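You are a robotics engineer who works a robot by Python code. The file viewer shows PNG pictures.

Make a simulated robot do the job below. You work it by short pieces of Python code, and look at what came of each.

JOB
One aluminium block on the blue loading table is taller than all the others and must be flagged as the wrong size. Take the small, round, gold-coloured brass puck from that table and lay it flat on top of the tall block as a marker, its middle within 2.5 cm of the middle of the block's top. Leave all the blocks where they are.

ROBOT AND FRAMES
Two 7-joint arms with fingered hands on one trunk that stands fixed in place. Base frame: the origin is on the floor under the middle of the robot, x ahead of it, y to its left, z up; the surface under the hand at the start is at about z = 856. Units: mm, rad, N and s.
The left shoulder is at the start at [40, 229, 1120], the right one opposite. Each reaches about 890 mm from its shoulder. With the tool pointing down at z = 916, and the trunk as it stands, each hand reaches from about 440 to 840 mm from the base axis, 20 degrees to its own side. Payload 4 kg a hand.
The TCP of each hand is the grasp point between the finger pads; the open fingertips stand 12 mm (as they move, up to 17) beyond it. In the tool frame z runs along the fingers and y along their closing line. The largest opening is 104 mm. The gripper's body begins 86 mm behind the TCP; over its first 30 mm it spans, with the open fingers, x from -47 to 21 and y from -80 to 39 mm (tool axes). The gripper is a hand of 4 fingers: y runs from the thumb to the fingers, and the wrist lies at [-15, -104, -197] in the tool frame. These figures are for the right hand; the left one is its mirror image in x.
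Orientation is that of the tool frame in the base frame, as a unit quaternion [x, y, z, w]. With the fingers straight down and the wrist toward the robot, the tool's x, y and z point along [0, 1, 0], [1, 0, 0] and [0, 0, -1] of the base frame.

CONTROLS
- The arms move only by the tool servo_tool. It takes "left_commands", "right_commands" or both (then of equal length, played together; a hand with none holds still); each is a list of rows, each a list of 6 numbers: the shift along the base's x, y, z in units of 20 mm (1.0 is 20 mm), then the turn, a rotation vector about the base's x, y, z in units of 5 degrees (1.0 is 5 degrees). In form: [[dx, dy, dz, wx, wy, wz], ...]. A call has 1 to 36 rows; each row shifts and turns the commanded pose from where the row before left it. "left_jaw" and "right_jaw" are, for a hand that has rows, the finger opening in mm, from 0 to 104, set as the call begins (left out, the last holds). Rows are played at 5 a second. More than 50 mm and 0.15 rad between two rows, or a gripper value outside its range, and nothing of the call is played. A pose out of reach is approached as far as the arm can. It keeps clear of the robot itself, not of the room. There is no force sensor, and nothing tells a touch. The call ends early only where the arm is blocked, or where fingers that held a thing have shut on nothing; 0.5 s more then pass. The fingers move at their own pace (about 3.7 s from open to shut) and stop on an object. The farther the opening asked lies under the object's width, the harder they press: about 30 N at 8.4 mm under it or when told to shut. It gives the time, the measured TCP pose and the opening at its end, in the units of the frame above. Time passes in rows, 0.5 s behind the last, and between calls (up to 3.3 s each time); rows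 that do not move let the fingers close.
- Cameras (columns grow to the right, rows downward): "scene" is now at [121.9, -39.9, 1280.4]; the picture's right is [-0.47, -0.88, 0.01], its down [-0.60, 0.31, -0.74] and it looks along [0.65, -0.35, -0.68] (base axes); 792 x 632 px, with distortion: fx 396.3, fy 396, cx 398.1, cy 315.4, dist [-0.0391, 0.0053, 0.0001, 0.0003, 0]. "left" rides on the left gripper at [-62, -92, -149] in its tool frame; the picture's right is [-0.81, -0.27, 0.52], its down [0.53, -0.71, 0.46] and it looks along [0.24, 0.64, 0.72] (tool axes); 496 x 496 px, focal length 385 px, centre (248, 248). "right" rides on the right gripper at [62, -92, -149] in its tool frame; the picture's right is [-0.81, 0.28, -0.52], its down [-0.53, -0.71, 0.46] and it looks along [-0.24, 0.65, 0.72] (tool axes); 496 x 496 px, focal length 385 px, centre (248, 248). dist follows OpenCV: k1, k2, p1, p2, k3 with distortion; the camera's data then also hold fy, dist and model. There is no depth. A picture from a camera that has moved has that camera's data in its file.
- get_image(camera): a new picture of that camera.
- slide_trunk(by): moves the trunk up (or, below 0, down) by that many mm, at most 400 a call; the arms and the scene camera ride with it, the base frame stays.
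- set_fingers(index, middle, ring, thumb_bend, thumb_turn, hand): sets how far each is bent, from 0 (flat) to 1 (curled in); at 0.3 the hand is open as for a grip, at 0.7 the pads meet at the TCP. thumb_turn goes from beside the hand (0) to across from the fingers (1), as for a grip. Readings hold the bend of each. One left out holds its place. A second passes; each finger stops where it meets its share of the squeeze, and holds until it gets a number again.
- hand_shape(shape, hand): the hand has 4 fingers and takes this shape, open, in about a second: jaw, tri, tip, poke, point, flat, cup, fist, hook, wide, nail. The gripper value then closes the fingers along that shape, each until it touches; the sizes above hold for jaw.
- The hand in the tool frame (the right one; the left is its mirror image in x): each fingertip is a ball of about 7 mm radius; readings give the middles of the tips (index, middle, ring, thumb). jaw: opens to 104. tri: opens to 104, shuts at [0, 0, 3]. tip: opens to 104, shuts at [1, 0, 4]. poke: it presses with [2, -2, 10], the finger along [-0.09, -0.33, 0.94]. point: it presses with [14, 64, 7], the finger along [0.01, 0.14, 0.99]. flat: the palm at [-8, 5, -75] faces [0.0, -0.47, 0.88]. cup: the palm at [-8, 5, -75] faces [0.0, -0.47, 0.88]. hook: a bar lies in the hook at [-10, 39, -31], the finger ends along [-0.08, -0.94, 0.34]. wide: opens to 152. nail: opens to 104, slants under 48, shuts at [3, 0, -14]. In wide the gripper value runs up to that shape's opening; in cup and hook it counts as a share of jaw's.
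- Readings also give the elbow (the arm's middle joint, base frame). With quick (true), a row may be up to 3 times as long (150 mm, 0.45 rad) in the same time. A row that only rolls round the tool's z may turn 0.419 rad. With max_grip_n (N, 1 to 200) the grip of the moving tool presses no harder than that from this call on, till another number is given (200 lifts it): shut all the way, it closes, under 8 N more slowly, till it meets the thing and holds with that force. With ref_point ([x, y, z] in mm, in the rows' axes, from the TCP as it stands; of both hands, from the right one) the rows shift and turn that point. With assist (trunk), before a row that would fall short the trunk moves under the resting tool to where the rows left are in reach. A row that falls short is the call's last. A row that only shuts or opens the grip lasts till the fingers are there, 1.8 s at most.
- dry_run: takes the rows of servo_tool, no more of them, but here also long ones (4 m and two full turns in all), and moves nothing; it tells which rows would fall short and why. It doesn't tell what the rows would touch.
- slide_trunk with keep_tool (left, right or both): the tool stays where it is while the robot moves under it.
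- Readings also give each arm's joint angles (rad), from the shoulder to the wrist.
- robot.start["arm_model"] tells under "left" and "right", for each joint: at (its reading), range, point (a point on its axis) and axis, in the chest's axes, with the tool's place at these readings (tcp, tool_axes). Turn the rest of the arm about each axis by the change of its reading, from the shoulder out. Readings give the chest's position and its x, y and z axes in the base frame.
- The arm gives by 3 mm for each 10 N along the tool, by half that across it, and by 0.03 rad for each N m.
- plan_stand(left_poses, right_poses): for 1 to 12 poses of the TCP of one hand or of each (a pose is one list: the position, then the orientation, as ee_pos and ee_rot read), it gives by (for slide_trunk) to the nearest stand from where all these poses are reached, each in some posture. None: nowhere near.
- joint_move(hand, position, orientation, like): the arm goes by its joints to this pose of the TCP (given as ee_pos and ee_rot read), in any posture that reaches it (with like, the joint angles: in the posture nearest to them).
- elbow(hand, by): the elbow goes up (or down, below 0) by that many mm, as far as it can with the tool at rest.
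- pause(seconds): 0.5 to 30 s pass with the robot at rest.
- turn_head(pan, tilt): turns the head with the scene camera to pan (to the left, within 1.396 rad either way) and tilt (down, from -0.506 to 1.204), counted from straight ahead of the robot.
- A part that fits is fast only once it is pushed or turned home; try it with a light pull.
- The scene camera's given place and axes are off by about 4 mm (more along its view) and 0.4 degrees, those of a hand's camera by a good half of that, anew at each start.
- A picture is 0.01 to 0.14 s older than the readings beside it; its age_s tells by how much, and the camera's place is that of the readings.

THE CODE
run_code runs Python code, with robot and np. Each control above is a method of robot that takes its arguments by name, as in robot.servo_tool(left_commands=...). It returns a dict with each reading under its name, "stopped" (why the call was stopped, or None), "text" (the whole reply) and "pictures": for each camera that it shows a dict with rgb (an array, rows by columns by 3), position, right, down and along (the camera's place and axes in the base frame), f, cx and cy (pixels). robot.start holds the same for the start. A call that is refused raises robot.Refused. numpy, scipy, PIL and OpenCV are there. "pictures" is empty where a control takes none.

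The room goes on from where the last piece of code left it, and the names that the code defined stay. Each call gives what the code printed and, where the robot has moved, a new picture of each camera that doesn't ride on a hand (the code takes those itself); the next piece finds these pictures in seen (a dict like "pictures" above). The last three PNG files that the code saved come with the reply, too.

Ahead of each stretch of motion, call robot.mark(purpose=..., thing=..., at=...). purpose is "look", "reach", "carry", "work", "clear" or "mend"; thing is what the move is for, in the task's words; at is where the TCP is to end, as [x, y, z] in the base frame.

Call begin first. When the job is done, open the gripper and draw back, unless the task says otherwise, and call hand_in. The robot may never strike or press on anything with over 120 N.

Request:
begin()

```text
The code runs in /workdir/runs/start0.
time: 0.0
left_ee_pos: [523.5, -2.2, 1134.8]
left_ee_rot: [0.707, 0.707, 0.001, -0.001]
left_grip_width: 103.8
left_shape: jaw
left_bend: [0.3, 0.3, 0.3, 0.3, 0.97]
left_fingertips: [[-5.6, 58.1, 2.7], [11.0, 58.6, 3.8], [27.9, 60.3, 0.2], [0.2, -59.2, 1.6]]
left_joint angles: [2.037, 0.344, -1.475, 1.737, -1.747, 1.63, -1.763]
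left_elbow: [337.1, 313.3, 1274.0]
right_ee_pos: [440.8, -444.2, 1133.8]
right_ee_rot: [0.707, 0.707, -0.003, 0.001]
right_grip_width: 103.9
right_shape: jaw
right_bend: [0.3, 0.3, 0.3, 0.3, 0.97]
right_fingertips: [[5.7, 57.7, 2.0], [-11.7, 59.7, 3.5], [-28.2, 59.4, 0.0], [0.9, -59.0, 2.2]]
right_joint angles: [1.028, 1.297, -0.183, 1.953, 1.4, -1.85, 0.431]
right_elbow: [140.1, -559.2, 1096.3]
trunk travel left (down, up): [-326.0, 181.0]
chest position: [14.9, 0.3, 1119.5]
chest axes: [[0.9999, -0.0004, -0.0135], [0.0004, 1.0, 0.0], [0.0135, 0.0, 0.9999]]
head pan, tilt: [-0.49, 0.731]
at 0 s; pictures: scene
```

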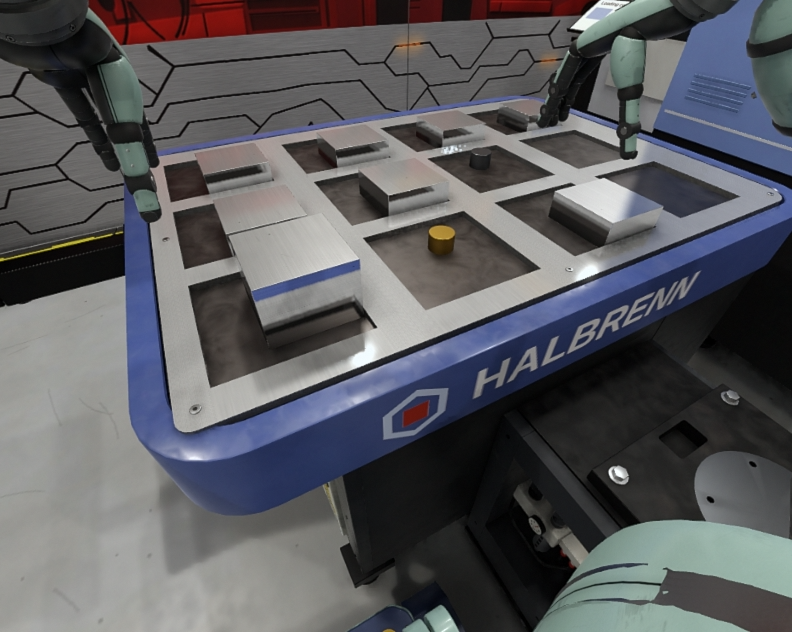

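```python
from PIL import Image
import cv2, json
print(robot.start.keys())
print(robot.start['text'])
print(robot.start['arm_model'])
P={}
for c in ['scene','left','right']:
    r=robot.get_image(camera=c)
    p=r['pictures'][c]
    P[c]=p
    print(c,{k:v for k,v in p.items() if k!='rgb'})
    im=Image.fromarray(p['rgb'])
    im=im.resize((im.width*2,im.height*2),Image.LANCZOS)
    im.save(c+'0.png')
```

```text
dict_keys(['stopped', 'text', 'time', 'left_ee_pos', 'left_ee_rot', 'left_grip_width', 'left_shape', 'left_bend', 'left_fingertips', 'left_joint angles', 'left_elbow', 'right_ee_pos', 'right_ee_rot', 'right_grip_width', 'right_shape', 'right_bend', 'right_fingertips', 'right_joint angles', 'right_elbow', 'trunk travel left (down, up)', 'chest position', 'chest axes', 'head pan, tilt', 'pictures', 'arm_model'])
time: 0.0
left_ee_pos: [523.5, -2.2, 1134.8]
left_ee_rot: [0.707, 0.707, 0.001, -0.001]
left_grip_width: 103.8
left_shape: jaw
left_bend: [0.3, 0.3, 0.3, 0.3, 0.97]
left_fingertips: [[-5.6, 58.1, 2.7], [11.0, 58.6, 3.8], [27.9, 60.3, 0.2], [0.2, -59.2, 1.6]]
left_joint angles: [2.037, 0.344, -1.475, 1.737, -1.747, 1.63, -1.763]
left_elbow: [337.1, 313.3, 1274.0]
right_ee_pos: [440.8, -444.2, 1133.8]
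right_ee_rot: [0.707, 0.707, -0.003, 0.001]
right_grip_width: 103.9
right_shape: jaw
right_bend: [0.3, 0.3, 0.3, 0.3, 0.97]
right_fingertips: [[5.7, 57.7, 2.0], [-11.7, 59.7, 3.5], [-28.2, 59.4, 0.0], [0.9, -59.0, 2.2]]
right_joint angles: [1.028, 1.297, -0.183, 1.953, 1.4, -1.85, 0.431]
right_elbow: [140.1, -559.2, 1096.3]
trunk travel left (down, up): [-326.0, 181.0]
chest position: [14.9, 0.3, 1119.5]
chest axes: [[0.9999, -0.0004, -0.0135], [0.0004, 1.0, 0.0], [0.0135, 0.0, 0.9999]]
head pan, tilt: [-0.49, 0.731]
{'left': {'at': [2.03645, 0.34383, -1.47533, 1.73695, -1.74673, 1.63066, -1.76226], 'range': [[-1.15192, 2.96706], [-0.40143, 2.56563], [-2.56563, 2.56563], [0.03491, 2.51327], [-2.86234, 2.86234], [-2.00713, 2.00713], [-3.00197, 3.00197]], 'point': [[24.9, 158.0, 0.7], [24.9, 228.9, 0.7], [111.2, 263.8, 45.5], [320.4, 316.6, 157.5], [358.1, 223.0, 188.3], [382.2, 12.8, 223.5], [416.4, 12.9, 180.5]], 'axis': [[0.0, -1.0, 0.0], [-0.461, 0.0, 0.8874], [-0.8355, -0.3371, -0.434], [0.4874, -0.0897, -0.8686], [-0.1122, 0.98, -0.1642], [0.7673, 0.1904, 0.6124], [-0.6236, -0.0016, 0.7818]], 'slides': [False, False, False, False, False, False, False], 'tcp': [492.0, -1.9, 29.2], 'tool_axes': [[-0.0011, 1.0, 0.0011], [0.9996, 0.001, 0.0275], [0.0275, 0.0012, -0.9996]]}, 'right': {'at': [1.02852, 1.29608, -0.18361, 1.95355, 1.39888, -1.84987, 0.4311], 'range': [[-1.15192, 2.96706], [-0.40143, 2.56563], [-2.56563, 2.56563], [0.03491, 2.51327], [-2.86234, 2.86234], [-2.00713, 2.00713], [-3.00197, 3.00197]], 'point': [[24.9, -157.9, 0.7], [24.9, -228.9, 0.7], [49.1, -328.3, -13.4], [125.2, -559.0, -23.3], [191.0, -544.6, 57.8], [301.2, -457.7, 220.1], [335.3, -457.8, 177.0]], 'axis': [[0.0, -1.0, 0.0], [-0.5044, 0.0, -0.8634], [0.2342, -0.9625, -0.1368], [-0.725, -0.2666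, 0.635], [0.5134, 0.4054, 0.7564], [0.3284, -0.9071, 0.2633], [0.6207, -0.0029, -0.784]], 'slides': [False, False, False, False, False, False, False], 'tcp': [410.3, -443.4, 25.3], 'tool_axes': [[-0.0008, 1.0, -0.0044], [0.9997, 0.001, 0.0239], [0.0239, -0.0043, -0.9997]]}}
scene {'position': array([ 121.9,  -39.9, 1280.4]), 'right': array([-0.4715, -0.8819,  0.0063]), 'down': array([-0.5989,  0.3149, -0.7363]), 'along': array([ 0.6473, -0.3509, -0.6766]), 'f': 396.3, 'cx': 398.1, 'cy': 315.4, 'fy': 396.0, 'dist': array([-0.0391,  0.0053,  0.0001,  0.0003,  0.    ]), 'model': 'radial', 'age_s': 0.109}
left {'position': array([ 430.1,  -62.6, 1284.2]), 'right': array([-0.2732, -0.8115, -0.5165]), 'down': array([-0.7138,  0.531 , -0.4567]), 'along': array([ 0.6449,  0.2439, -0.7243]), 'f': 385.0, 'cx': 248.0, 'cy': 248.0, 'age_s': 0.118}
right {'position': array([ 349.3, -382.3, 1283. ]), 'right': array([ 0.2766, -0.8078,  0.5206]), 'down': array([-0.7136, -0.5354, -0.4517]), 'along': array([ 0.6436, -0.2466, -0.7246]), 'f': 385.0, 'cx': 248.0, 'cy': 248.0, 'age_s': 0.12}
at 0 s; pictures: scene0.png, left0.png, right0.png
```

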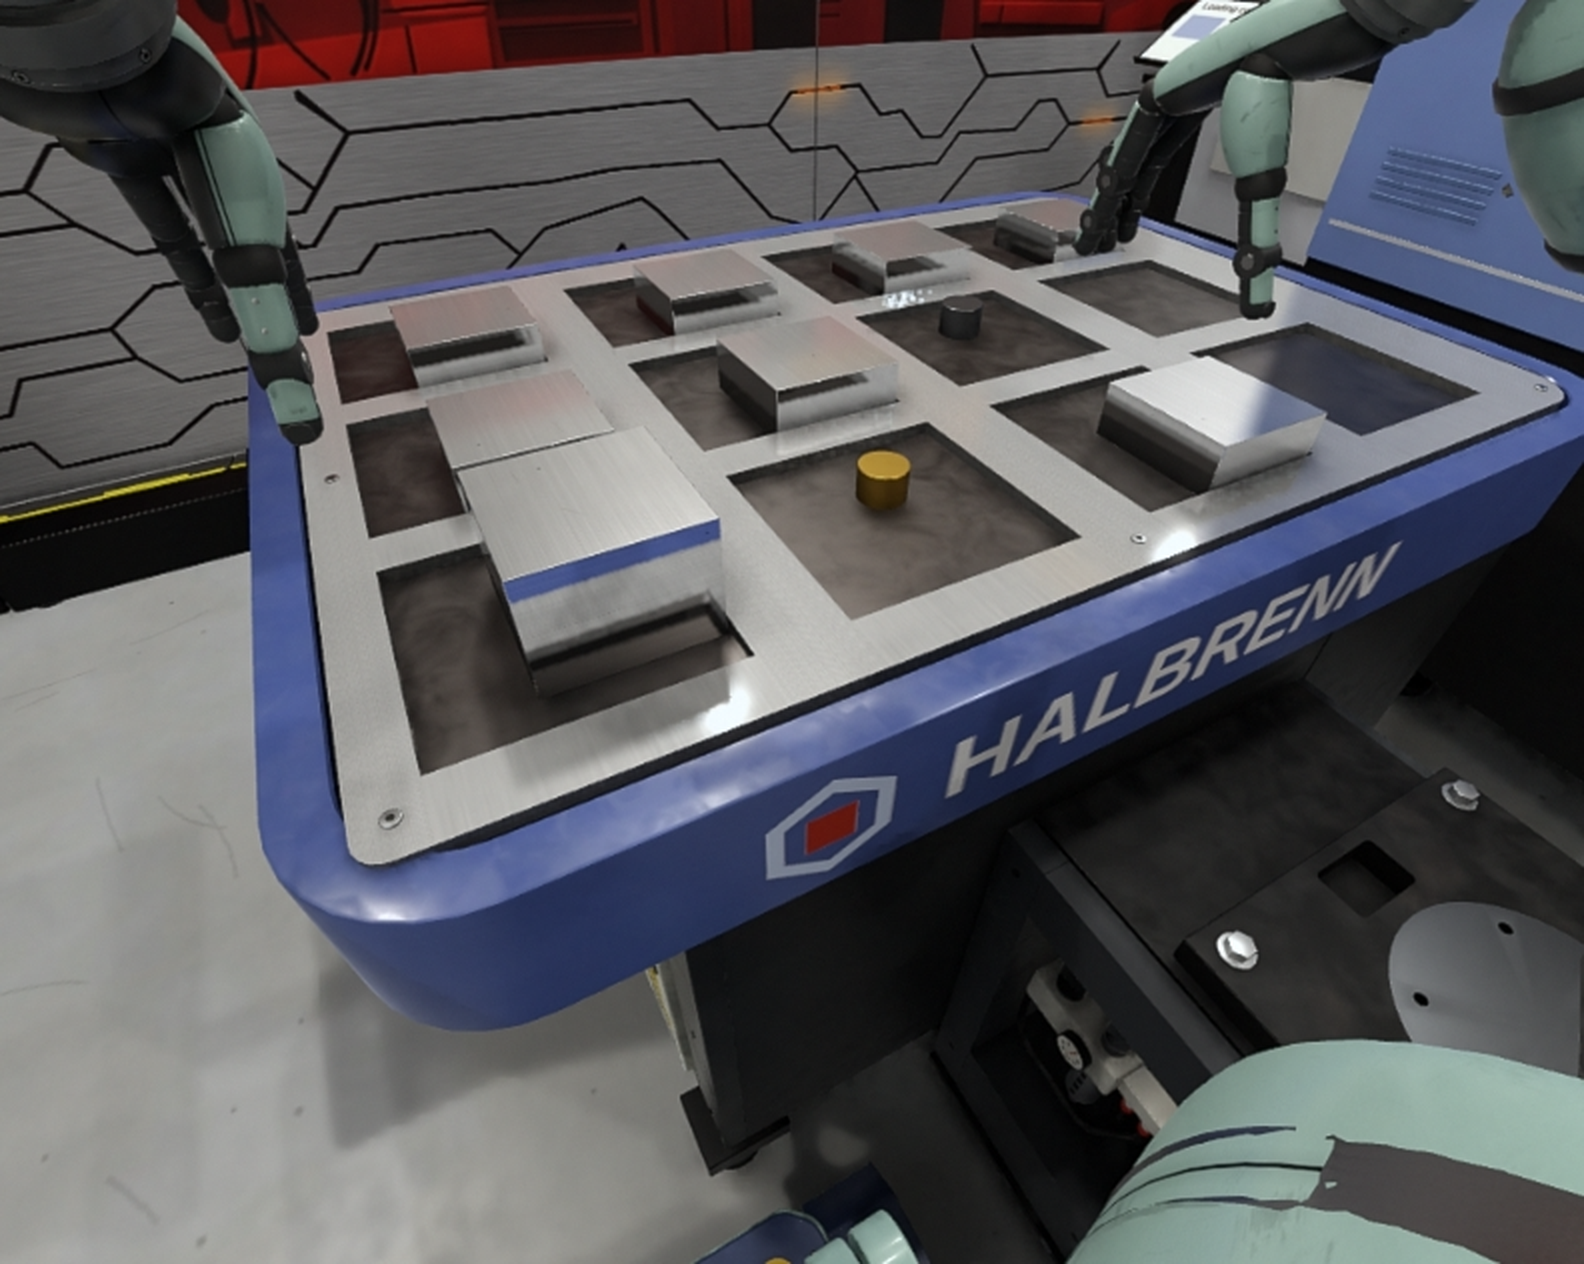

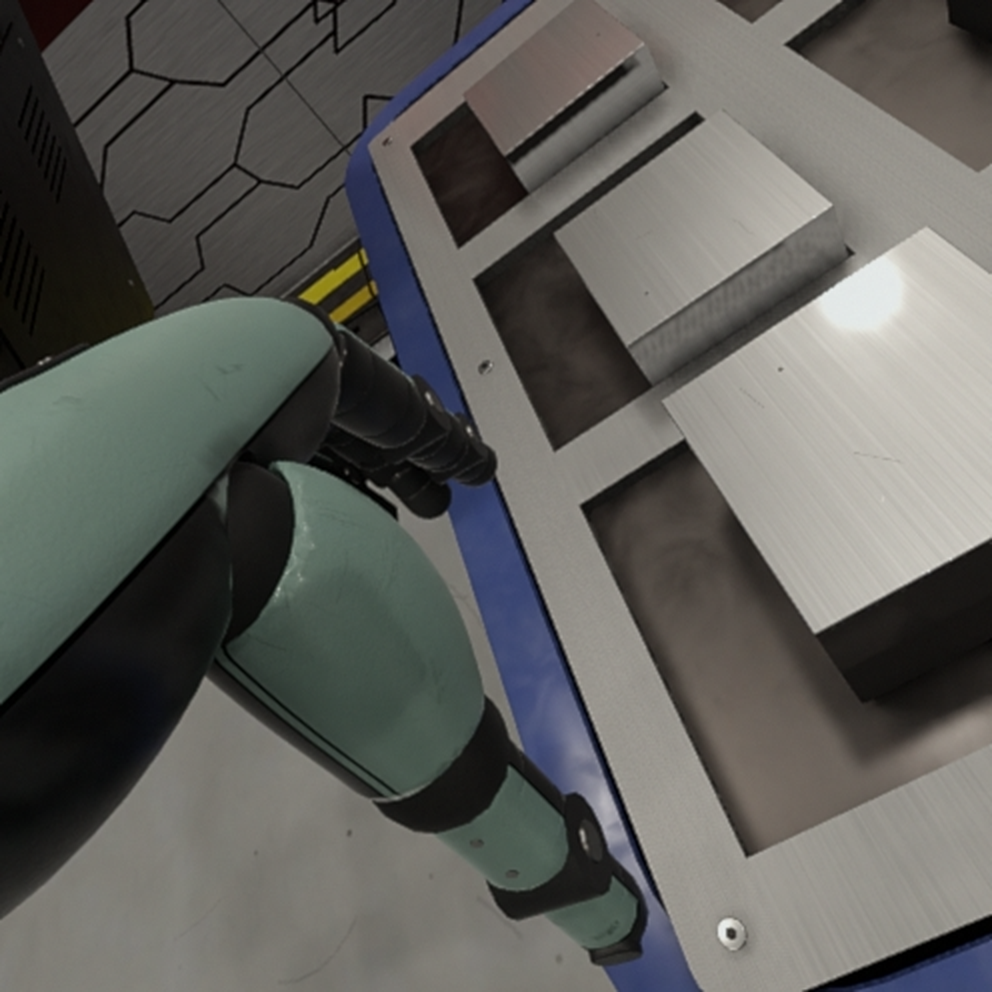

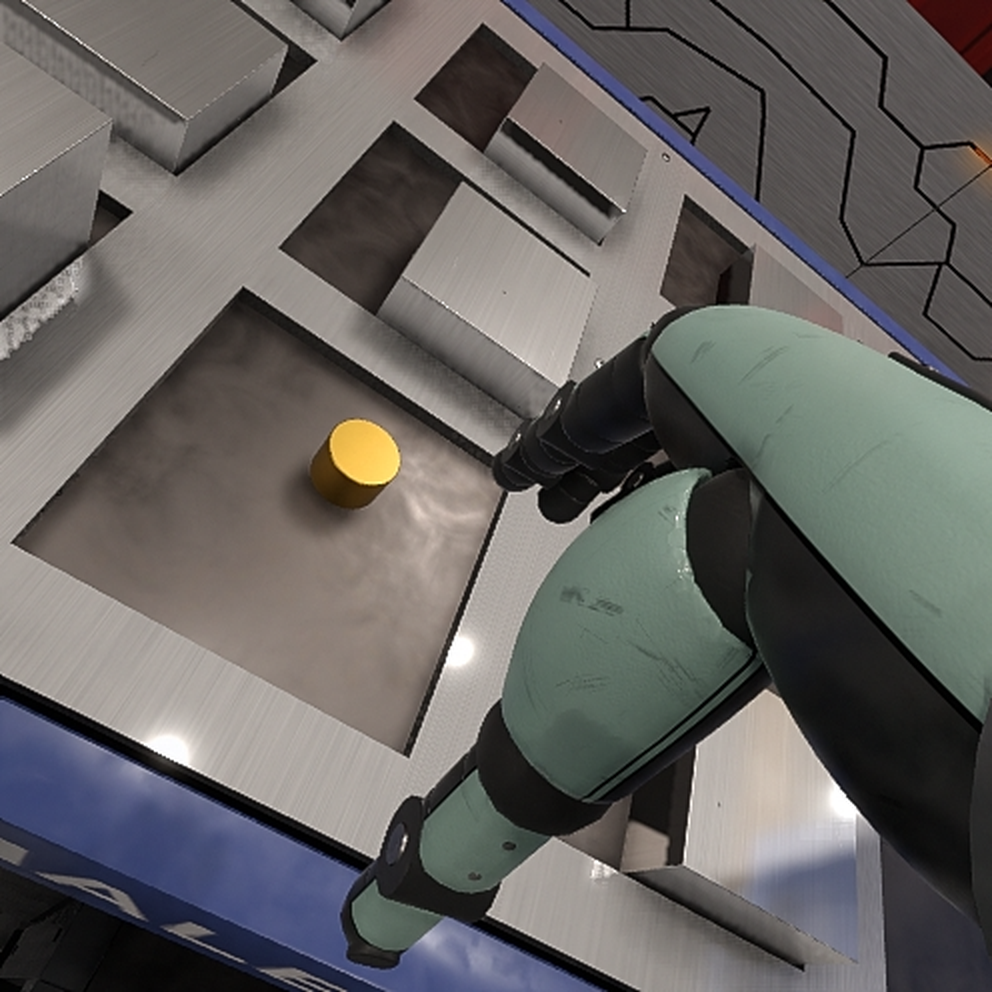

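```python
from PIL import ImageDraw
def ray(p,u,v):
    if 'dist' in p:
        K=np.array([[p['f'],0,p['cx']],[0,p['fy'],p['cy']],[0,0,1]])
        x,y=cv2.undistortPoints(np.array([[[u,v]]],float),K,np.array(p['dist']))[0,0]
    else:
        x=(u-p['cx'])/p['f'];y=(v-p['cy'])/p['f']
    d=x*np.array(p['right'])+y*np.array(p['down'])+np.array(p['along'])
    return np.array(p['position'],float),d/np.linalg.norm(d)
def onz(p,u,v,z):
    o,d=ray(p,u,v);return o+d*(z-o[2])/d[2]
def proj(p,X):
    q=np.array(X,float)-p['position']
    x,y,z=q@p['right'],q@p['down'],q@p['along']
    x=x/z;y=y/z
    if 'dist' in p:
        k1,k2,p1,p2,k3=p['dist'];r2=x*x+y*y;s=1+k1*r2+k2*r2**2+k3*r2**3
        x,y=x*s+2*p1*x*y+p2*(r2+2*x*x),y*s+p1*(r2+2*y*y)+2*p2*x*y
    return np.array([p['cx']+p['f']*x,p['cy']+p.get('fy',p['f'])*y]).T
def tri(obs):
    A=np.zeros((3,3));b=np.zeros(3);rs=[]
    for p,u,v in obs:
        o,d=ray(p,u,v);M=np.eye(3)-np.outer(d,d);A+=M;b+=M@o;rs.append((o,M))
    X=np.linalg.solve(A,b)
    return X.round(1),[round(float(np.linalg.norm(M@(X-o))),1) for o,M in rs]
def crop(p,box,s,name,pts=None,step=10):
    im=Image.fromarray(p['rgb']).crop(box).resize(((box[2]-box[0])*s,(box[3]-box[1])*s),Image.BICUBIC)
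    d=ImageDraw.Draw(im)
    for u in range((box[0]//step+1)*step,box[2],step):
        x=(u-box[0]+.5)*s;d.line([x,0,x,8],fill='lime');d.text((x-8,10),str(u),fill='lime')
    for v in range((box[1]//step+1)*step,box[3],step):
        y=(v-box[1]+.5)*s;d.line([0,y,8,y],fill='lime');d.text((10,y-5),str(v),fill='lime')
    if pts is not None:
        for u,v in pts:
            x=(u-box[0]+.5)*s;y=(v-box[1]+.5)*s;d.ellipse([x-1.5,y-1.5,x+1.5,y+1.5],fill='red')
    im.save(name)
S,L,R=P['scene'],P['left'],P['right']
h=lambda u,v:(u/2-.5,v/2-.5)
print('puck top',tri([(S,*h(884,465)),(R,*h(364,452))]))
print('pocket corners')
for s,r in [((729,476),(244,287)),((853,619),(11,543)),((1081,537),(409,758))]:
    print(tri([(S,*h(*s)),(R,*h(*r))]))
print('tall block')
print(tri([(S,*h(455,472)),(L,*h(663,402))]))
print(tri([(S,*h(503,582)),(L,*h(815,634))]))
print(tri([(S,*h(642,426)),(L,*h(927,228))]))
print(tri([(S,*h(642,426)),(L,*h(927,228)),(R,*h(111,121))]))
print('second')
print(tri([(S,*h(427,401)),(L,*h(555,235))]))
print(tri([(S,*h(571,369)),(L,*h(722,111)),(R,*h(287,45))]))
print(tri([(S,*h(612,428)),(L,*h(832,205)),(R,*h(187,121))]))
print('mid')
print(tri([(S,*h(717,338)),(R,*h(463,182))]))
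print(tri([(S,*h(778,390)),(R,*h(402,276))]))
crop(S,(410,210,474,270),14,'a.png',step=5)
crop(R,(145,198,213,266),13,'b.png',step=5)
crop(S,(180,80,680,360),3,'c.png',step=20)
```

```text
puck top (array([ 660.1, -420.7,  895.1]), [2.6, 2.6])
pocket corners
(array([ 740.5, -296.7,  875. ]), [2.7, 2.7])
(array([ 508.7, -296.1,  872.2]), [3.0, 3.0])
(array([ 508.6, -531.3,  871.8]), [3.4, 3.4])
tall block
(array([709.9, -59.8, 960.9]), [1.4, 1.4])
(array([559.3, -61.3, 959.2]), [0.3, 0.3])
(array([ 710.1, -210.9,  961.9]), [0.7, 0.7])
(array([ 704.5, -208.6,  965.8]), [1.0, 2.0, 1.1])
second
(array([969.7, -61.5, 906. ]), [0.2, 0.2])
(array([ 947.6, -208.7,  919.2]), [1.9, 2.2, 1.0])
(array([ 803.5, -208. ,  917.2]), [0.8, 2.6, 1.8])
mid
(array([ 941. , -377.2,  922. ]), [0.4, 0.4])
(array([ 794.1, -379.1,  921.6]), [1.1, 1.1])
at 0 s; pictures: a.png, b.png, c.png
```

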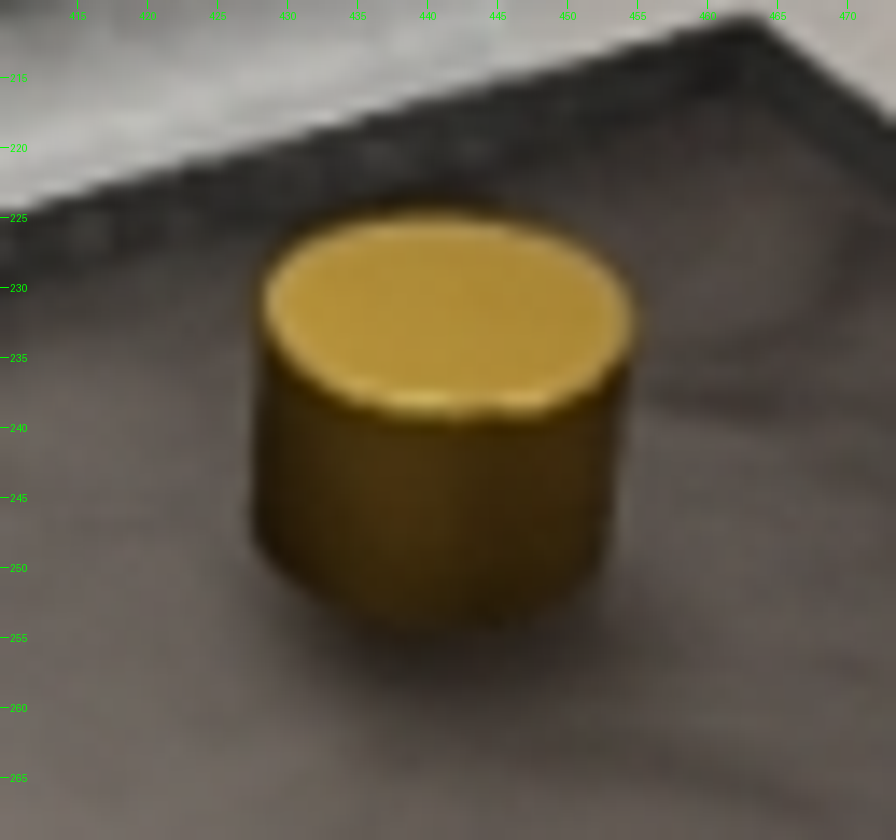

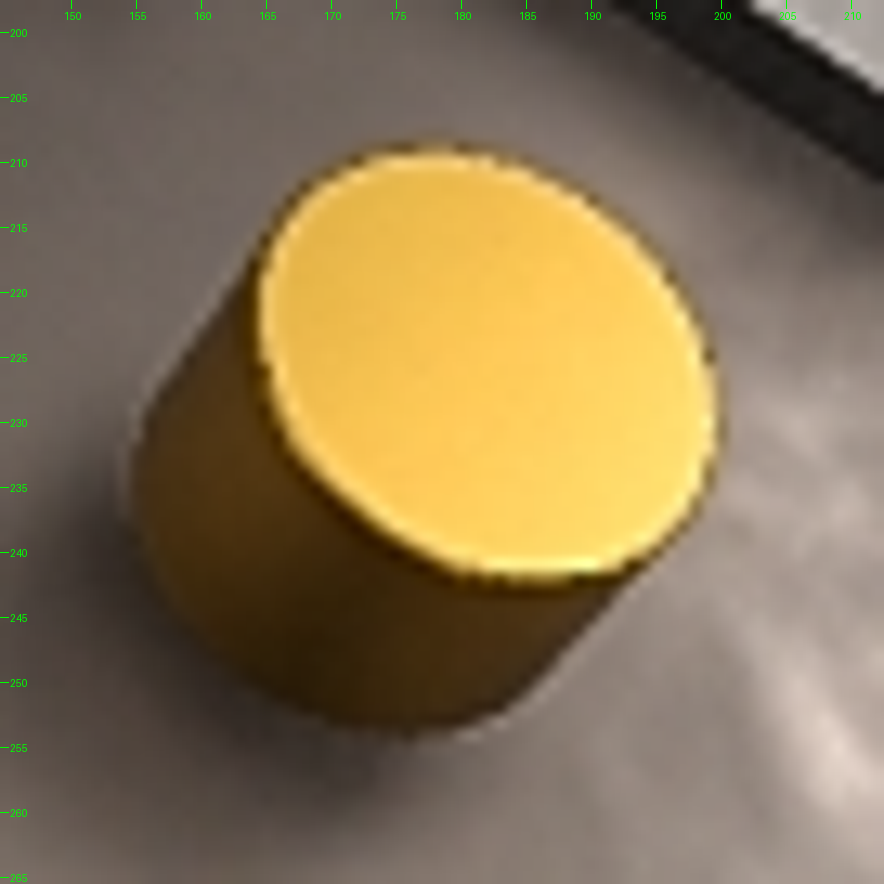

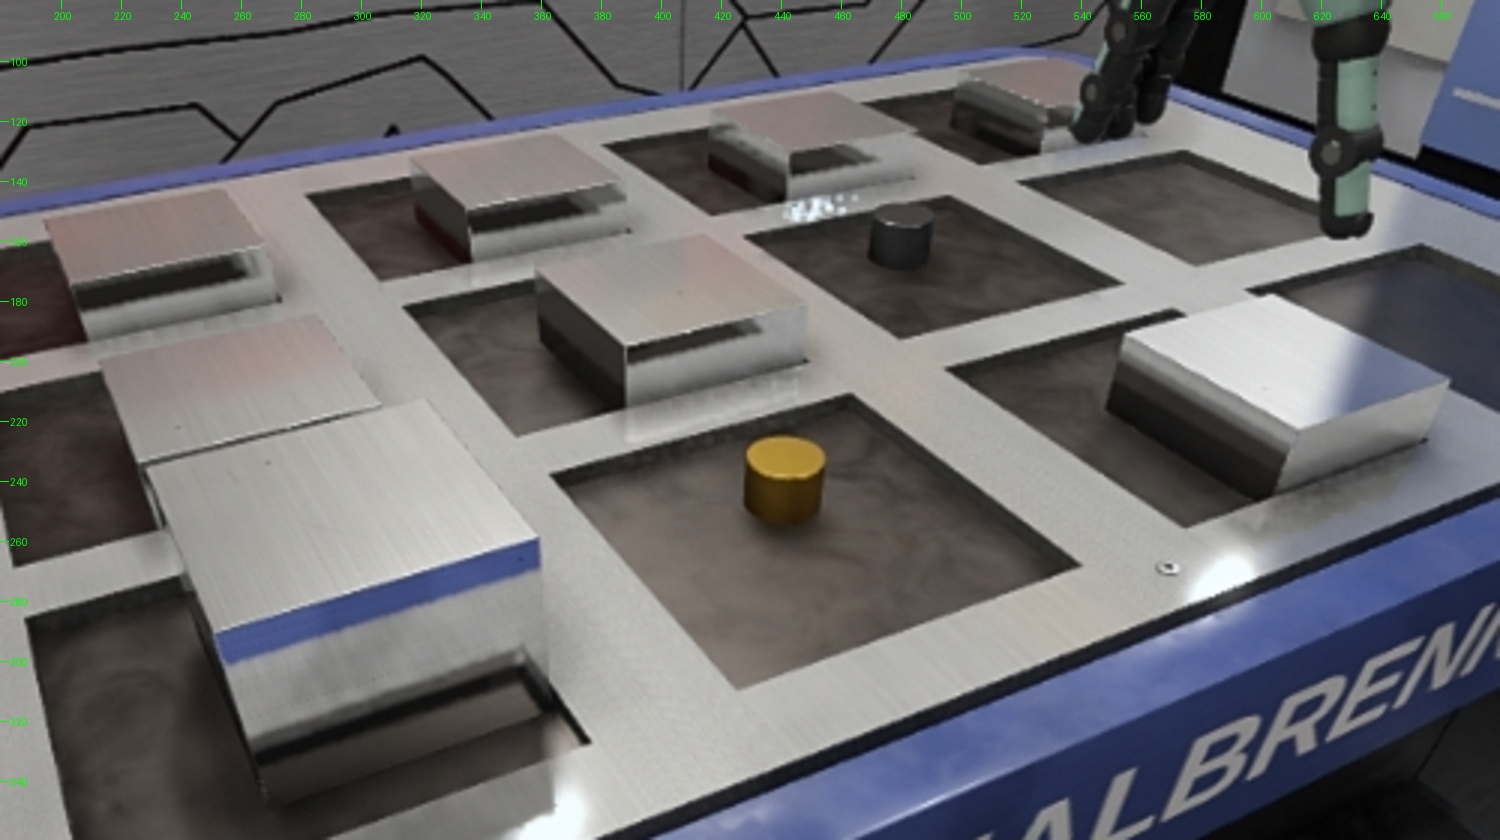

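```python
feat={
'p2FL':{'S':(729,476),'R':(244,287)},
'p2NL':{'S':(853,619),'R':(11,543)},
'p2NR':{'S':(1081,537),'R':(409,758)},
'p1FL':{'S':(377,572),'L':(580,506)},
'p1NL':{'S':(421,775),'L':(747,857)},
'q1FL':{'S':(346,424),'L':(472,278)},
'q1NL':{'S':(369,539),'L':(555,451)},
'r1FL':{'S':(327,331),'L':(411,147)},
'r1NL':{'S':(341,405),'L':(459,247)},
'q2FL':{'S':(628,364),'L':(785,44),'R':(394,121)},
'q2NL':{'S':(705,451),'L':(979,171),'R':(278,248)},
'r2FL':{'S':(564,290),'R':(484,23)},
'r2NL':{'S':(614,347),'L':(752,23),'R':(414,99)},
'scr1':{'S':(391,818),'L':(732,934)},
'scr2':{'S':(332,478),'L':(486,367)},
'r3FL':{'S':(762,256),'R':(686,195)},
'tFL':{'S':(455,472),'L':(663,402)},
'tNL':{'S':(503,582),'L':(815,634)},
'tFR':{'S':(644,426),'L':(927,228),'R':(111,121)},
'sNR':{'S':(613,430),'L':(832,205),'R':(187,121)},
'sFR':{'S':(571,369),'L':(722,111),'R':(287,45)},
}
C={'S':S,'L':L,'R':R}
tiles=[]
for n,o in feat.items():
    for c,(u,v) in o.items():
        u,v=h(u,v)
        s=8;w=10
        M=np.array([[s,0,w*s-u*s],[0,s,w*s-v*s]],float)
        t=cv2.warpAffine(C[c]['rgb'],M,(2*w*s,2*w*s),flags=cv2.INTER_CUBIC)
        t=Image.fromarray(t);d=ImageDraw.Draw(t);d.ellipse([w*s-2,w*s-2,w*s+2,w*s+2],fill='red');d.text((2,2),n+c,fill='lime')
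        tiles.append(t)
W=8
im=Image.new('RGB',(W*162,((len(tiles)+W-1)//W)*162))
for i,t in enumerate(tiles): im.paste(t,(i%W*162,i//W*162))
im.save('a.png')
```

```text
at 0 s; pictures: a.png
```

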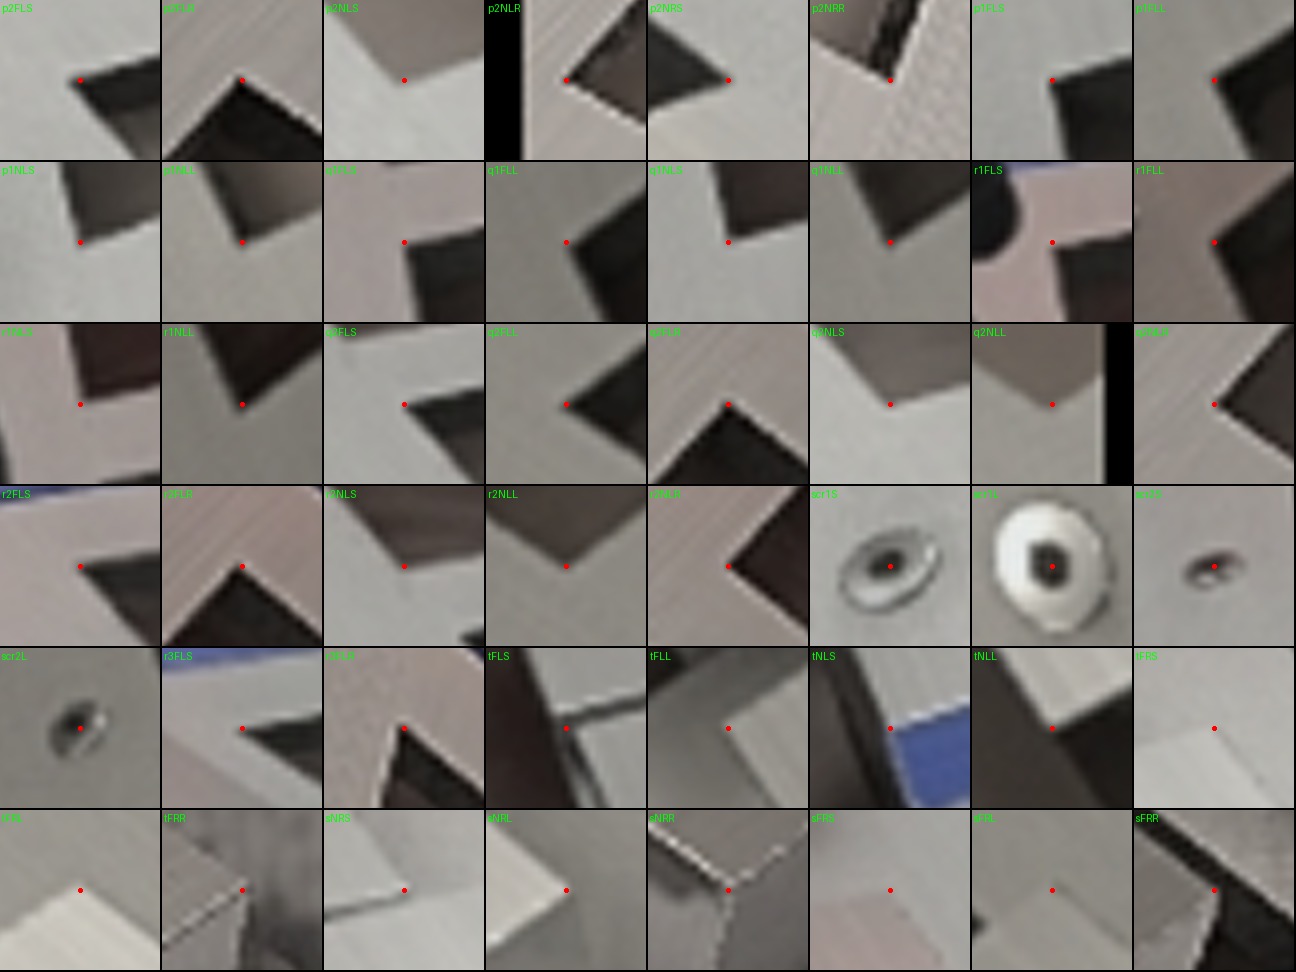

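```python
from scipy.optimize import least_squares
from scipy.spatial.transform import Rotation as Rot
feat['p2FL']['S']=(726,476); feat['tFL']['S']=(456,472)
feat['puck']={'S':((441.5+.5)*2,(231.7+.5)*2),'R':((182+.5)*2,(225.3+.5)*2)}
def adj(p,e):
    q=dict(p);r=Rot.from_rotvec(e[3:]).as_matrix()
    q['position']=p['position']+e[:3]
    for k in ['right','down','along']:q[k]=r@p[k]
    return q
names=list(feat)
X0=np.array([tri([(C[c],*h(*uv)) for c,uv in feat[n].items()])[0] for n in names])
def res(x):
    E=x[:18].reshape(3,6);zp=x[18];X=x[19:].reshape(-1,3)
    cams={c:adj(C[c],E[i]) for i,c in enumerate('SLR')}
    r=[]
    for n,Xi in zip(names,X):
        for c,uv in feat[n].items(): r+=list((proj(cams[c],Xi)-h(*uv))/0.5)
        if n[0] in 'pqr' and n!='puck': r.append((Xi[2]-zp)/0.3)
    r+=list(E[0,:3]/3.5)+list(E[0,3:]/0.006)
    for i in (1,2): r+=list(E[i,:3]/1.8)+list(E[i,3:]/0.0035)
    return np.array(r)
sol=least_squares(res,np.r_[np.zeros(18),870,X0.ravel()],x_scale='jac')
E=sol.x[:18].reshape(3,6);print(E.round(4),sol.x[18],sol.cost)
cov=np.linalg.inv(sol.jac.T@sol.jac);sd=np.sqrt(np.diag(cov))
for n,Xi,s in zip(names,sol.x[19:].reshape(-1,3),sd[19:].reshape(-1,3)):print(n,Xi.round(1),s.round(1))
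S2,L2,R2=[adj(C[c],E[i]) for i,c in enumerate('SLR')]
pk=sol.x[-3:];zp=sol.x[18]
t=np.linspace(0,2*np.pi,48)
def cyl(c,r,hh):
    return np.r_[np.c_[c[0]+r*np.cos(t),c[1]+r*np.sin(t),0*t+c[2]],np.c_[c[0]+r*np.cos(t),c[1]+r*np.sin(t),0*t+c[2]-hh]]
crop(S,(410,210,474,270),12,'a.png',step=5,pts=proj(S2,cyl(pk,24,34)))
crop(R,(145,198,213,266),11,'b.png',step=5,pts=proj(R2,cyl(pk,24,34)))
# block heights: near-right vertical edge (plate level pixel, top pixel), in c.png pixels
for n,b,tp in [('r1',(277,300),(268,244)),('r2',(627,231),(626,180)),('r3',(914,176),(917,131)),('q2',(804,361),(807,303)),('p3',(1424,441),(1451,381)),('r4(NL)',(1039,153),(1044,110))]:
    f=lambda a:(a[0]/3+180-.5,a[1]/3+80-.5)
    B=onz(S2,*f(b),zp);o,d=ray(S2,*f(tp));k=((B-o)[:2]@d[:2])/(d[:2]@d[:2]);print(n,B.round(),(o+k*d).round())
zt=np.mean([sol.x[19:].reshape(-1,3)[names.index(n),2] for n in ['tFL','tNL','tFR']])
cs=np.array([onz(S2,*h(*uv),zt) for uv in [(456,472),(503,582),(644,426),(719,518)]]);print(cs,cs.mean(0))
```

```text
[[ 5.7541e+00 -6.5200e-02 -2.1531e+00  1.0000e-03 -9.0000e-04  1.7000e-03]
 [-8.4770e-01  1.2635e+00 -9.3800e-02  3.1000e-03  1.4000e-03  1.6000e-03]
 [-6.7420e-01 -1.2462e+00  6.6330e-01 -1.6000e-03 -1.8000e-03 -1.6000e-03]] 868.9035163334084 13.424776386796008
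p2FL [ 751.3 -296.   868.9] [3.7 2.  3.5]
p2NL [ 513.1 -295.9  869. ] [2.  1.8 3.5]
p2NR [ 513.2 -533.1  868.9] [2.2 3.2 3.5]
p1FL [749.4  26.2 868.9] [3.8 2.5 3.5]
p1NL [512.2  26.1 868.9] [2.  2.3 3.5]
q1FL [1043.2   26.1  868.9] [6.5 2.9 3.5]
q1NL [804.3  26.1 868.9] [4.2 2.6 3.5]
r1FL [1332.7   25.6  868.9] [9.8 3.4 3.5]
r1NL [1097.7   25.7  868.9] [7.1 3.  3.5]
q2FL [1042.4 -296.1  868.9] [6.2 2.4 3.5]
q2NL [ 804.6 -296.   869. ] [4.1 2.1 3.5]
r2FL [1334.8 -297.4  868.9] [9.5 3.  3.5]
r2NL [1097.8 -296.   868.9] [6.8 2.5 3.5]
scr1 [485.2  47.8 871. ] [2.  2.4 3.6]
scr2 [923.4  47.4 872.1] [7.  2.9 4.8]
r3FL [1334.1 -619.7  868.9] [10.1  5.   3.5]
tFL [704.  -58.2 965.6] [3.7 1.9 3.4]
tNL [555.8 -59.3 964.4] [2.3 1.8 3.1]
tFR [ 707.7 -208.3  963.1] [3.1 1.7 2.7]
sNR [ 809.  -207.6  912.6] [4.  1.8 3.2]
sFR [ 956.2 -207.9  914.4] [5.4 2.  3.3]
puck [ 669.  -423.1  889.8] [3.4 2.5 3.7]
r1 [1102. -209.  869.] [1102. -211.  915.]
r2 [1101. -531.  869.] [1102. -531.  914.]
r3 [1103. -858.  869.] [1105. -856.  912.]
q2 [ 809. -531.  869.] [ 810. -530.  914.]
p3 [ 514. -852.  869.] [ 515. -852.  914.]
r4(NL) [ 1103. -1025.   869.] [ 1106. -1022.   912.]
[[ 706.36474764  -57.58324317  964.37709245]
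 [ 555.89358622  -59.56826425  964.37709245]
 [ 707.32915813 -208.07645564  964.37709245]
 [ 557.06820022 -208.84423291  964.37709245]] [ 631.66392305 -133.51804899  964.37709245]
at 0 s; pictures: a.png, b.png
```

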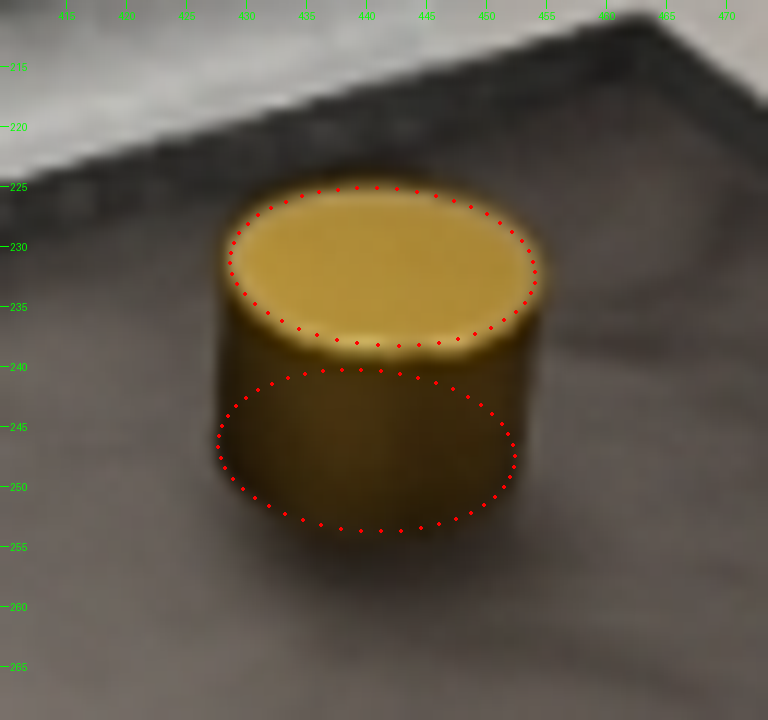

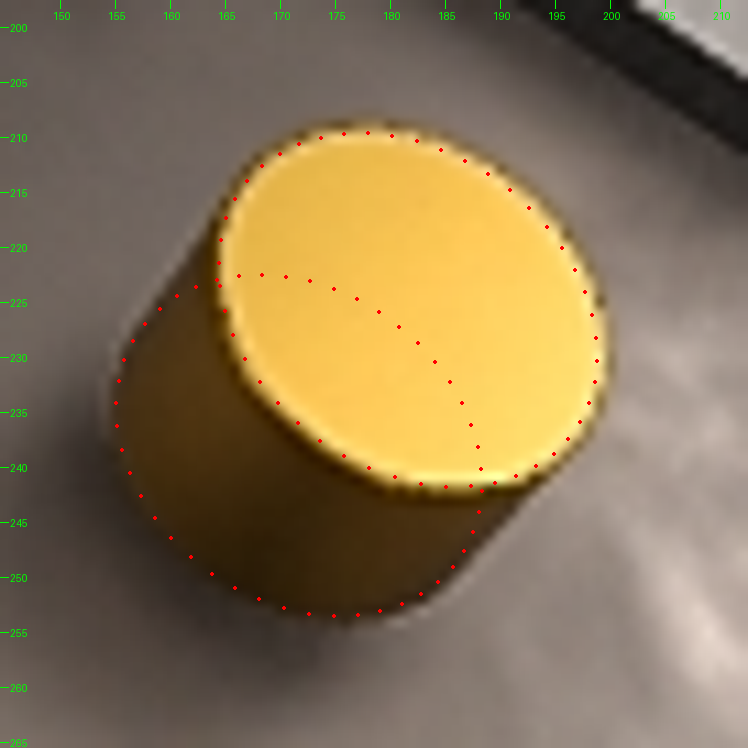

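```python
st=robot.start
p0=np.array(st['right_ee_pos'])
wps=[(np.array([669,-421,945]),0),(np.array([669,-421,880]),0),(np.array([669,-421,980]),0),(np.array([655,-300,1030]),12),(np.array([632,-133,1030]),13),(np.array([632,-133,988]),0),(np.array([632,-133,1060]),0),(np.array([560,-300,1110]),-15)]
rows=[];p=p0
for w,yaw in wps:
    rows.append(list((w-p)/20)+[0,0,yaw/5]);p=w
r=robot.dry_run(right_commands=[[float(v) for v in a] for a in rows]);print(r['text'])
```

```text
every row is in reach
right fingertips at the last pose, as now bent (base frame): [[614.0, -283.0, 1106.0], [618.0, -300.0, 1105.0], [621.0, -316.0, 1109.0], [500.0, -309.0, 1108.0]]
at 0 s; pictures: scene
```

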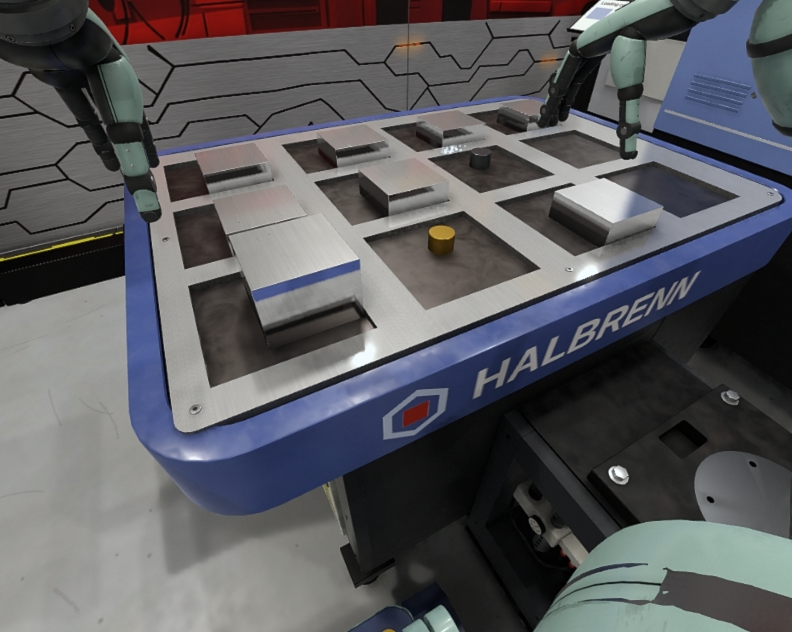

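```python
def bez(ctrl,n,ease=True):
    ctrl=np.array(ctrl,float);u=np.linspace(0,1,400);k=len(ctrl)-1
    from math import comb
    pts=sum(comb(k,i)*(u**i*(1-u)**(k-i))[:,None]*ctrl[i] for i in range(k+1))
    s=np.r_[0,np.cumsum(np.linalg.norm(np.diff(pts,axis=0),axis=1))];s/=s[-1]
    tt=np.linspace(0,1,n+1);e=3*tt**2-2*tt**3 if ease else tt
    return np.c_[[np.interp(e,s,pts[:,i]) for i in range(3)]].T,e
def mkrows(ctrl,n,rv=(0,0,0)):
    pts,e=bez(ctrl,n)
    return [[float(v) for v in np.r_[d/20,np.array(rv)*de/5]] for d,de in zip(np.diff(pts,axis=0),np.diff(e))]
pre=np.array([669,-421,940.])
robot.mark(purpose='reach',thing='brass puck',at=[669,-421,880])
r=robot.hand_shape(shape='tri',hand='right');print(r['text'])
p0=np.array(r['right_ee_pos'])
rows=mkrows([p0,[650,-423,1060],pre],14)
print(max(np.linalg.norm(a[:3])*20 for a in rows))
r=robot.servo_tool(right_commands=rows,right_jaw=80);print(r['text'])
g=robot.get_image(camera='right');R1=g['pictures']['right']
crop(R1,(0,0,496,496),2,'a.png',step=40,pts=proj(adj(R1,E[2]),cyl(pk,25,35)))
```

```text
time: 0.9
left_ee_pos: [522.0, -0.4, 1133.7]
left_ee_rot: [0.707, 0.707, 0.001, -0.001]
left_grip_width: 103.8
left_shape: jaw
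left_bend: [0.3, 0.3, 0.3, 0.3, 0.97]
left_fingertips: [[-5.6, 58.1, 2.7], [11.0, 58.6, 3.8], [27.9, 60.3, 0.2], [0.2, -59.2, 1.6]]
left_joint angles: [2.035, 0.347, -1.477, 1.74, -1.747, 1.63, -1.763]
left_elbow: [340.1, 315.8, 1270.8]
right_ee_pos: [441.5, -442.7, 1133.4]
right_ee_rot: [0.707, 0.707, -0.004, 0.001]
right_grip_width: 102.1
right_shape: tri
right_bend: [0.31, 0.3, 0.92, 0.3, 0.97]
right_fingertips: [[8.1, 58.4, 3.4], [-9.1, 59.0, 4.1], [-25.3, -7.0, -50.4], [0.9, -59.0, 2.2]]
right_joint angles: [1.035, 1.293, -0.188, 1.953, 1.398, -1.854, 0.431]
right_elbow: [140.7, -561.0, 1094.5]
trunk travel left (down, up): [-326.0, 181.0]
chest position: [14.9, 0.3, 1119.5]
chest axes: [[0.9999, -0.0004, -0.0135], [0.0004, 1.0, 0.0], [0.0135, 0.0, 0.9999]]
head pan, tilt: [-0.49, 0.731]
33.38820182866438
time: 4.8
left_ee_pos: [522.0, -0.8, 1134.0]
left_ee_rot: [0.707, 0.707, 0.001, -0.001]
left_grip_width: 103.8
left_shape: jaw
left_bend: [0.3, 0.3, 0.3, 0.3, 0.97]
left_fingertips: [[-5.6, 58.1, 2.7], [11.0, 58.6, 3.8], [27.9, 60.3, 0.2], [0.2, -59.2, 1.6]]
left_joint angles: [2.035, 0.346, -1.477, 1.74, -1.747, 1.63, -1.761]
left_elbow: [339.4, 317.5, 1273.3]
right_ee_pos: [666.6, -420.8, 940.4]
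right_ee_rot: [0.707, 0.707, -0.004, 0.001]
right_grip_width: 79.3
right_shape: tri
right_bend: [0.39, 0.39, 0.95, 0.4, 0.99]
right_fingertips: [[8.4, 47.4, 3.9], [-8.6, 46.8, 4.2], [-25.0, -7.2, -54.9], [0.2, -47.8, 2.6]]
right_joint angles: [1.033, 0.848, -0.569, 1.379, 0.922, -1.389, 0.208]
right_elbow: [259.9, -476.5, 1021.7]
right joints allow a turn about the tool's z of: [1.92, -1.047]
trunk travel left (down, up): [-326.0, 181.0]
chest position: [14.5, -0.5, 1120.2]
chest axes: [[0.9999, -0.0002, -0.0136], [0.0002, 1.0, 0.0], [0.0136, 0.0, 0.9999]]
head pan, tilt: [-0.49, 0.731]
at 5 s; pictures: scene, a.png
```

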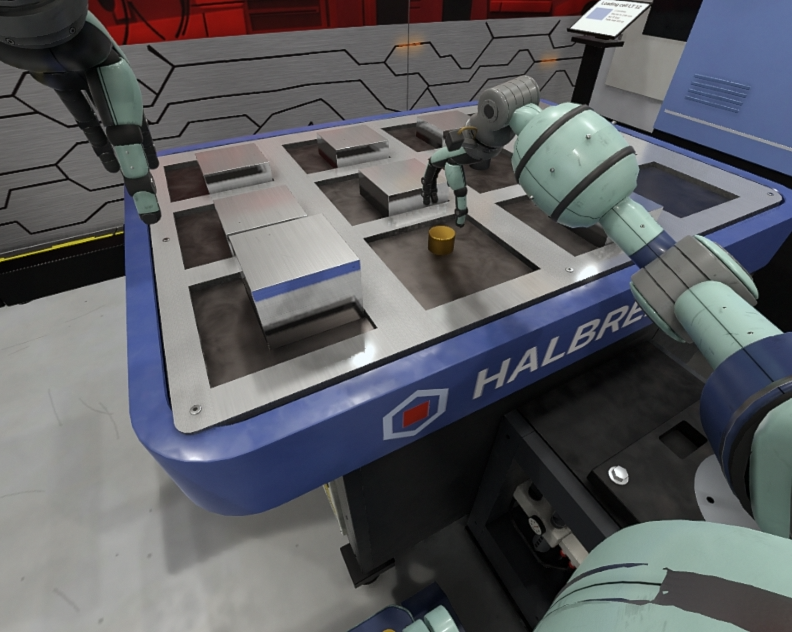

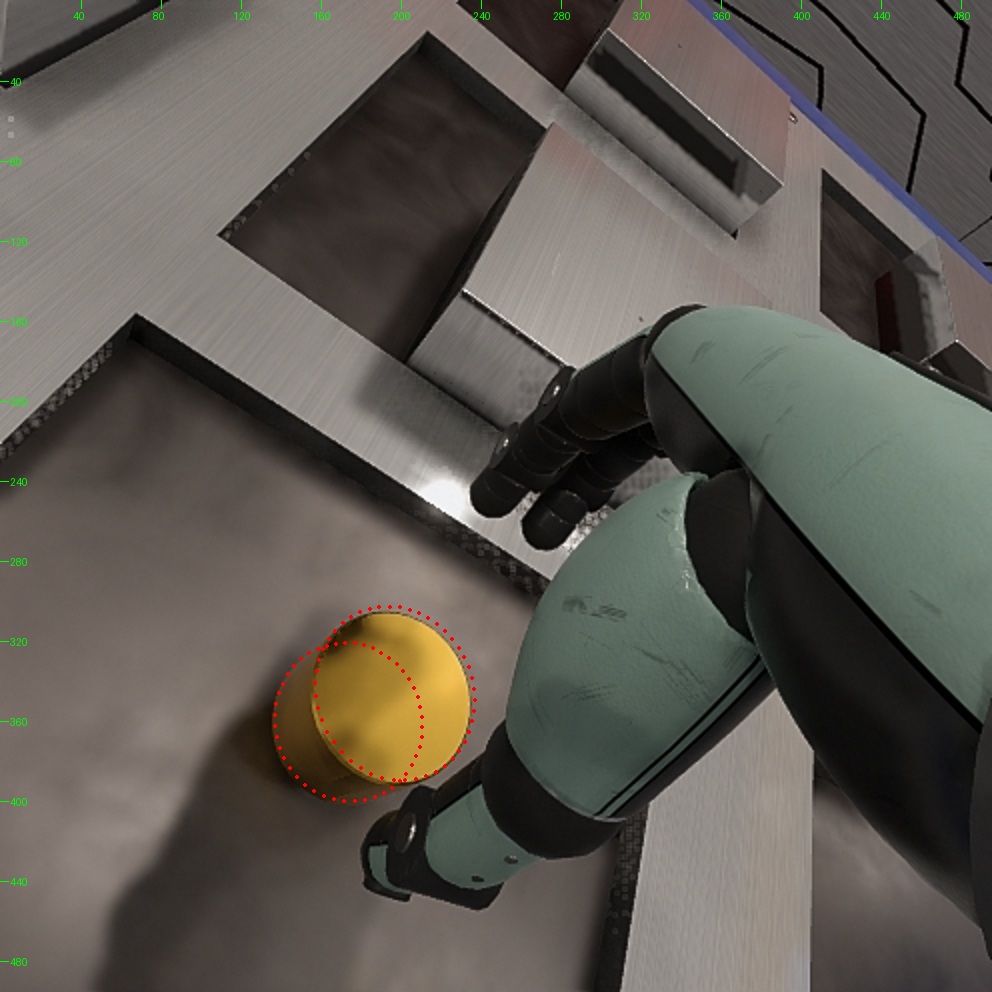

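```python
R1a=adj(R1,E[2])
edge=[(388,612),(470,706),(400,784),(312,692),(440,632),(452,760),(335,752),(332,640)]
def fitc(p,edge,z):
    Q=np.array([onz(p,*h(*e),z)[:2] for e in edge])
    s=least_squares(lambda x:np.linalg.norm(Q-x[:2],axis=1)-x[2],[*Q.mean(0),25]);return s.x.round(1),s.fun.round(1)
for z in (887,890,893):print(z,fitc(R1a,edge,z),fitc(R1,edge,z)[0])
c=fitc(R1a,edge,890)[0];uv=proj(R1a,[c[0],c[1],890])
print(tri([(R1a,*uv),(R2,182,225.3),(S2,441.5,231.7)]))
print(tri([(R1a,*h(136,313)),(R2,*h(244,287)),(S2,*h(726,476))]))
Rr=Rot.from_quat(r['right_ee_rot']).as_matrix()
tips=np.array(r['right_fingertips'])@Rr.T+r['right_ee_pos'];print(tips)
crop(R1,(110,210,330,470),4,'a.png',step=20,pts=np.r_[proj(R1a,cyl([c[0],c[1],890],c[2],34)),proj(R1a,tips)])
```

```text
887 (array([ 668.7, -423.7,   24.9]), array([-0.1, -0.4, -0. ,  0.4,  0.5,  0.1,  0.1, -0.6])) [ 668.6 -421.7   24.8]
890 (array([ 667.3, -422.8,   24.6]), array([-0.1, -0.4, -0. ,  0.4,  0.5,  0.1,  0.1, -0.5])) [ 667.2 -420.8   24.4]
893 (array([ 665.9, -421.8,   24.2]), array([-0.1, -0.4, -0. ,  0.4,  0.5,  0.1,  0.1, -0.5])) [ 665.8 -419.8   24.1]
(array([ 667.7, -422.7,  890.6]), [0.6, 0.7, 0.3])
(array([ 750.1, -295.6,  869. ]), [1.1, 1.1, 0.3])
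[[ 713.98289873 -412.42850212  936.23959959]
 [ 713.38188624 -429.4301896   936.06237998]
 [ 659.63339212 -445.41101314  995.50548436]
 [ 618.78939498 -420.61767504  938.00149943]]
at 5 s; pictures: a.png
```

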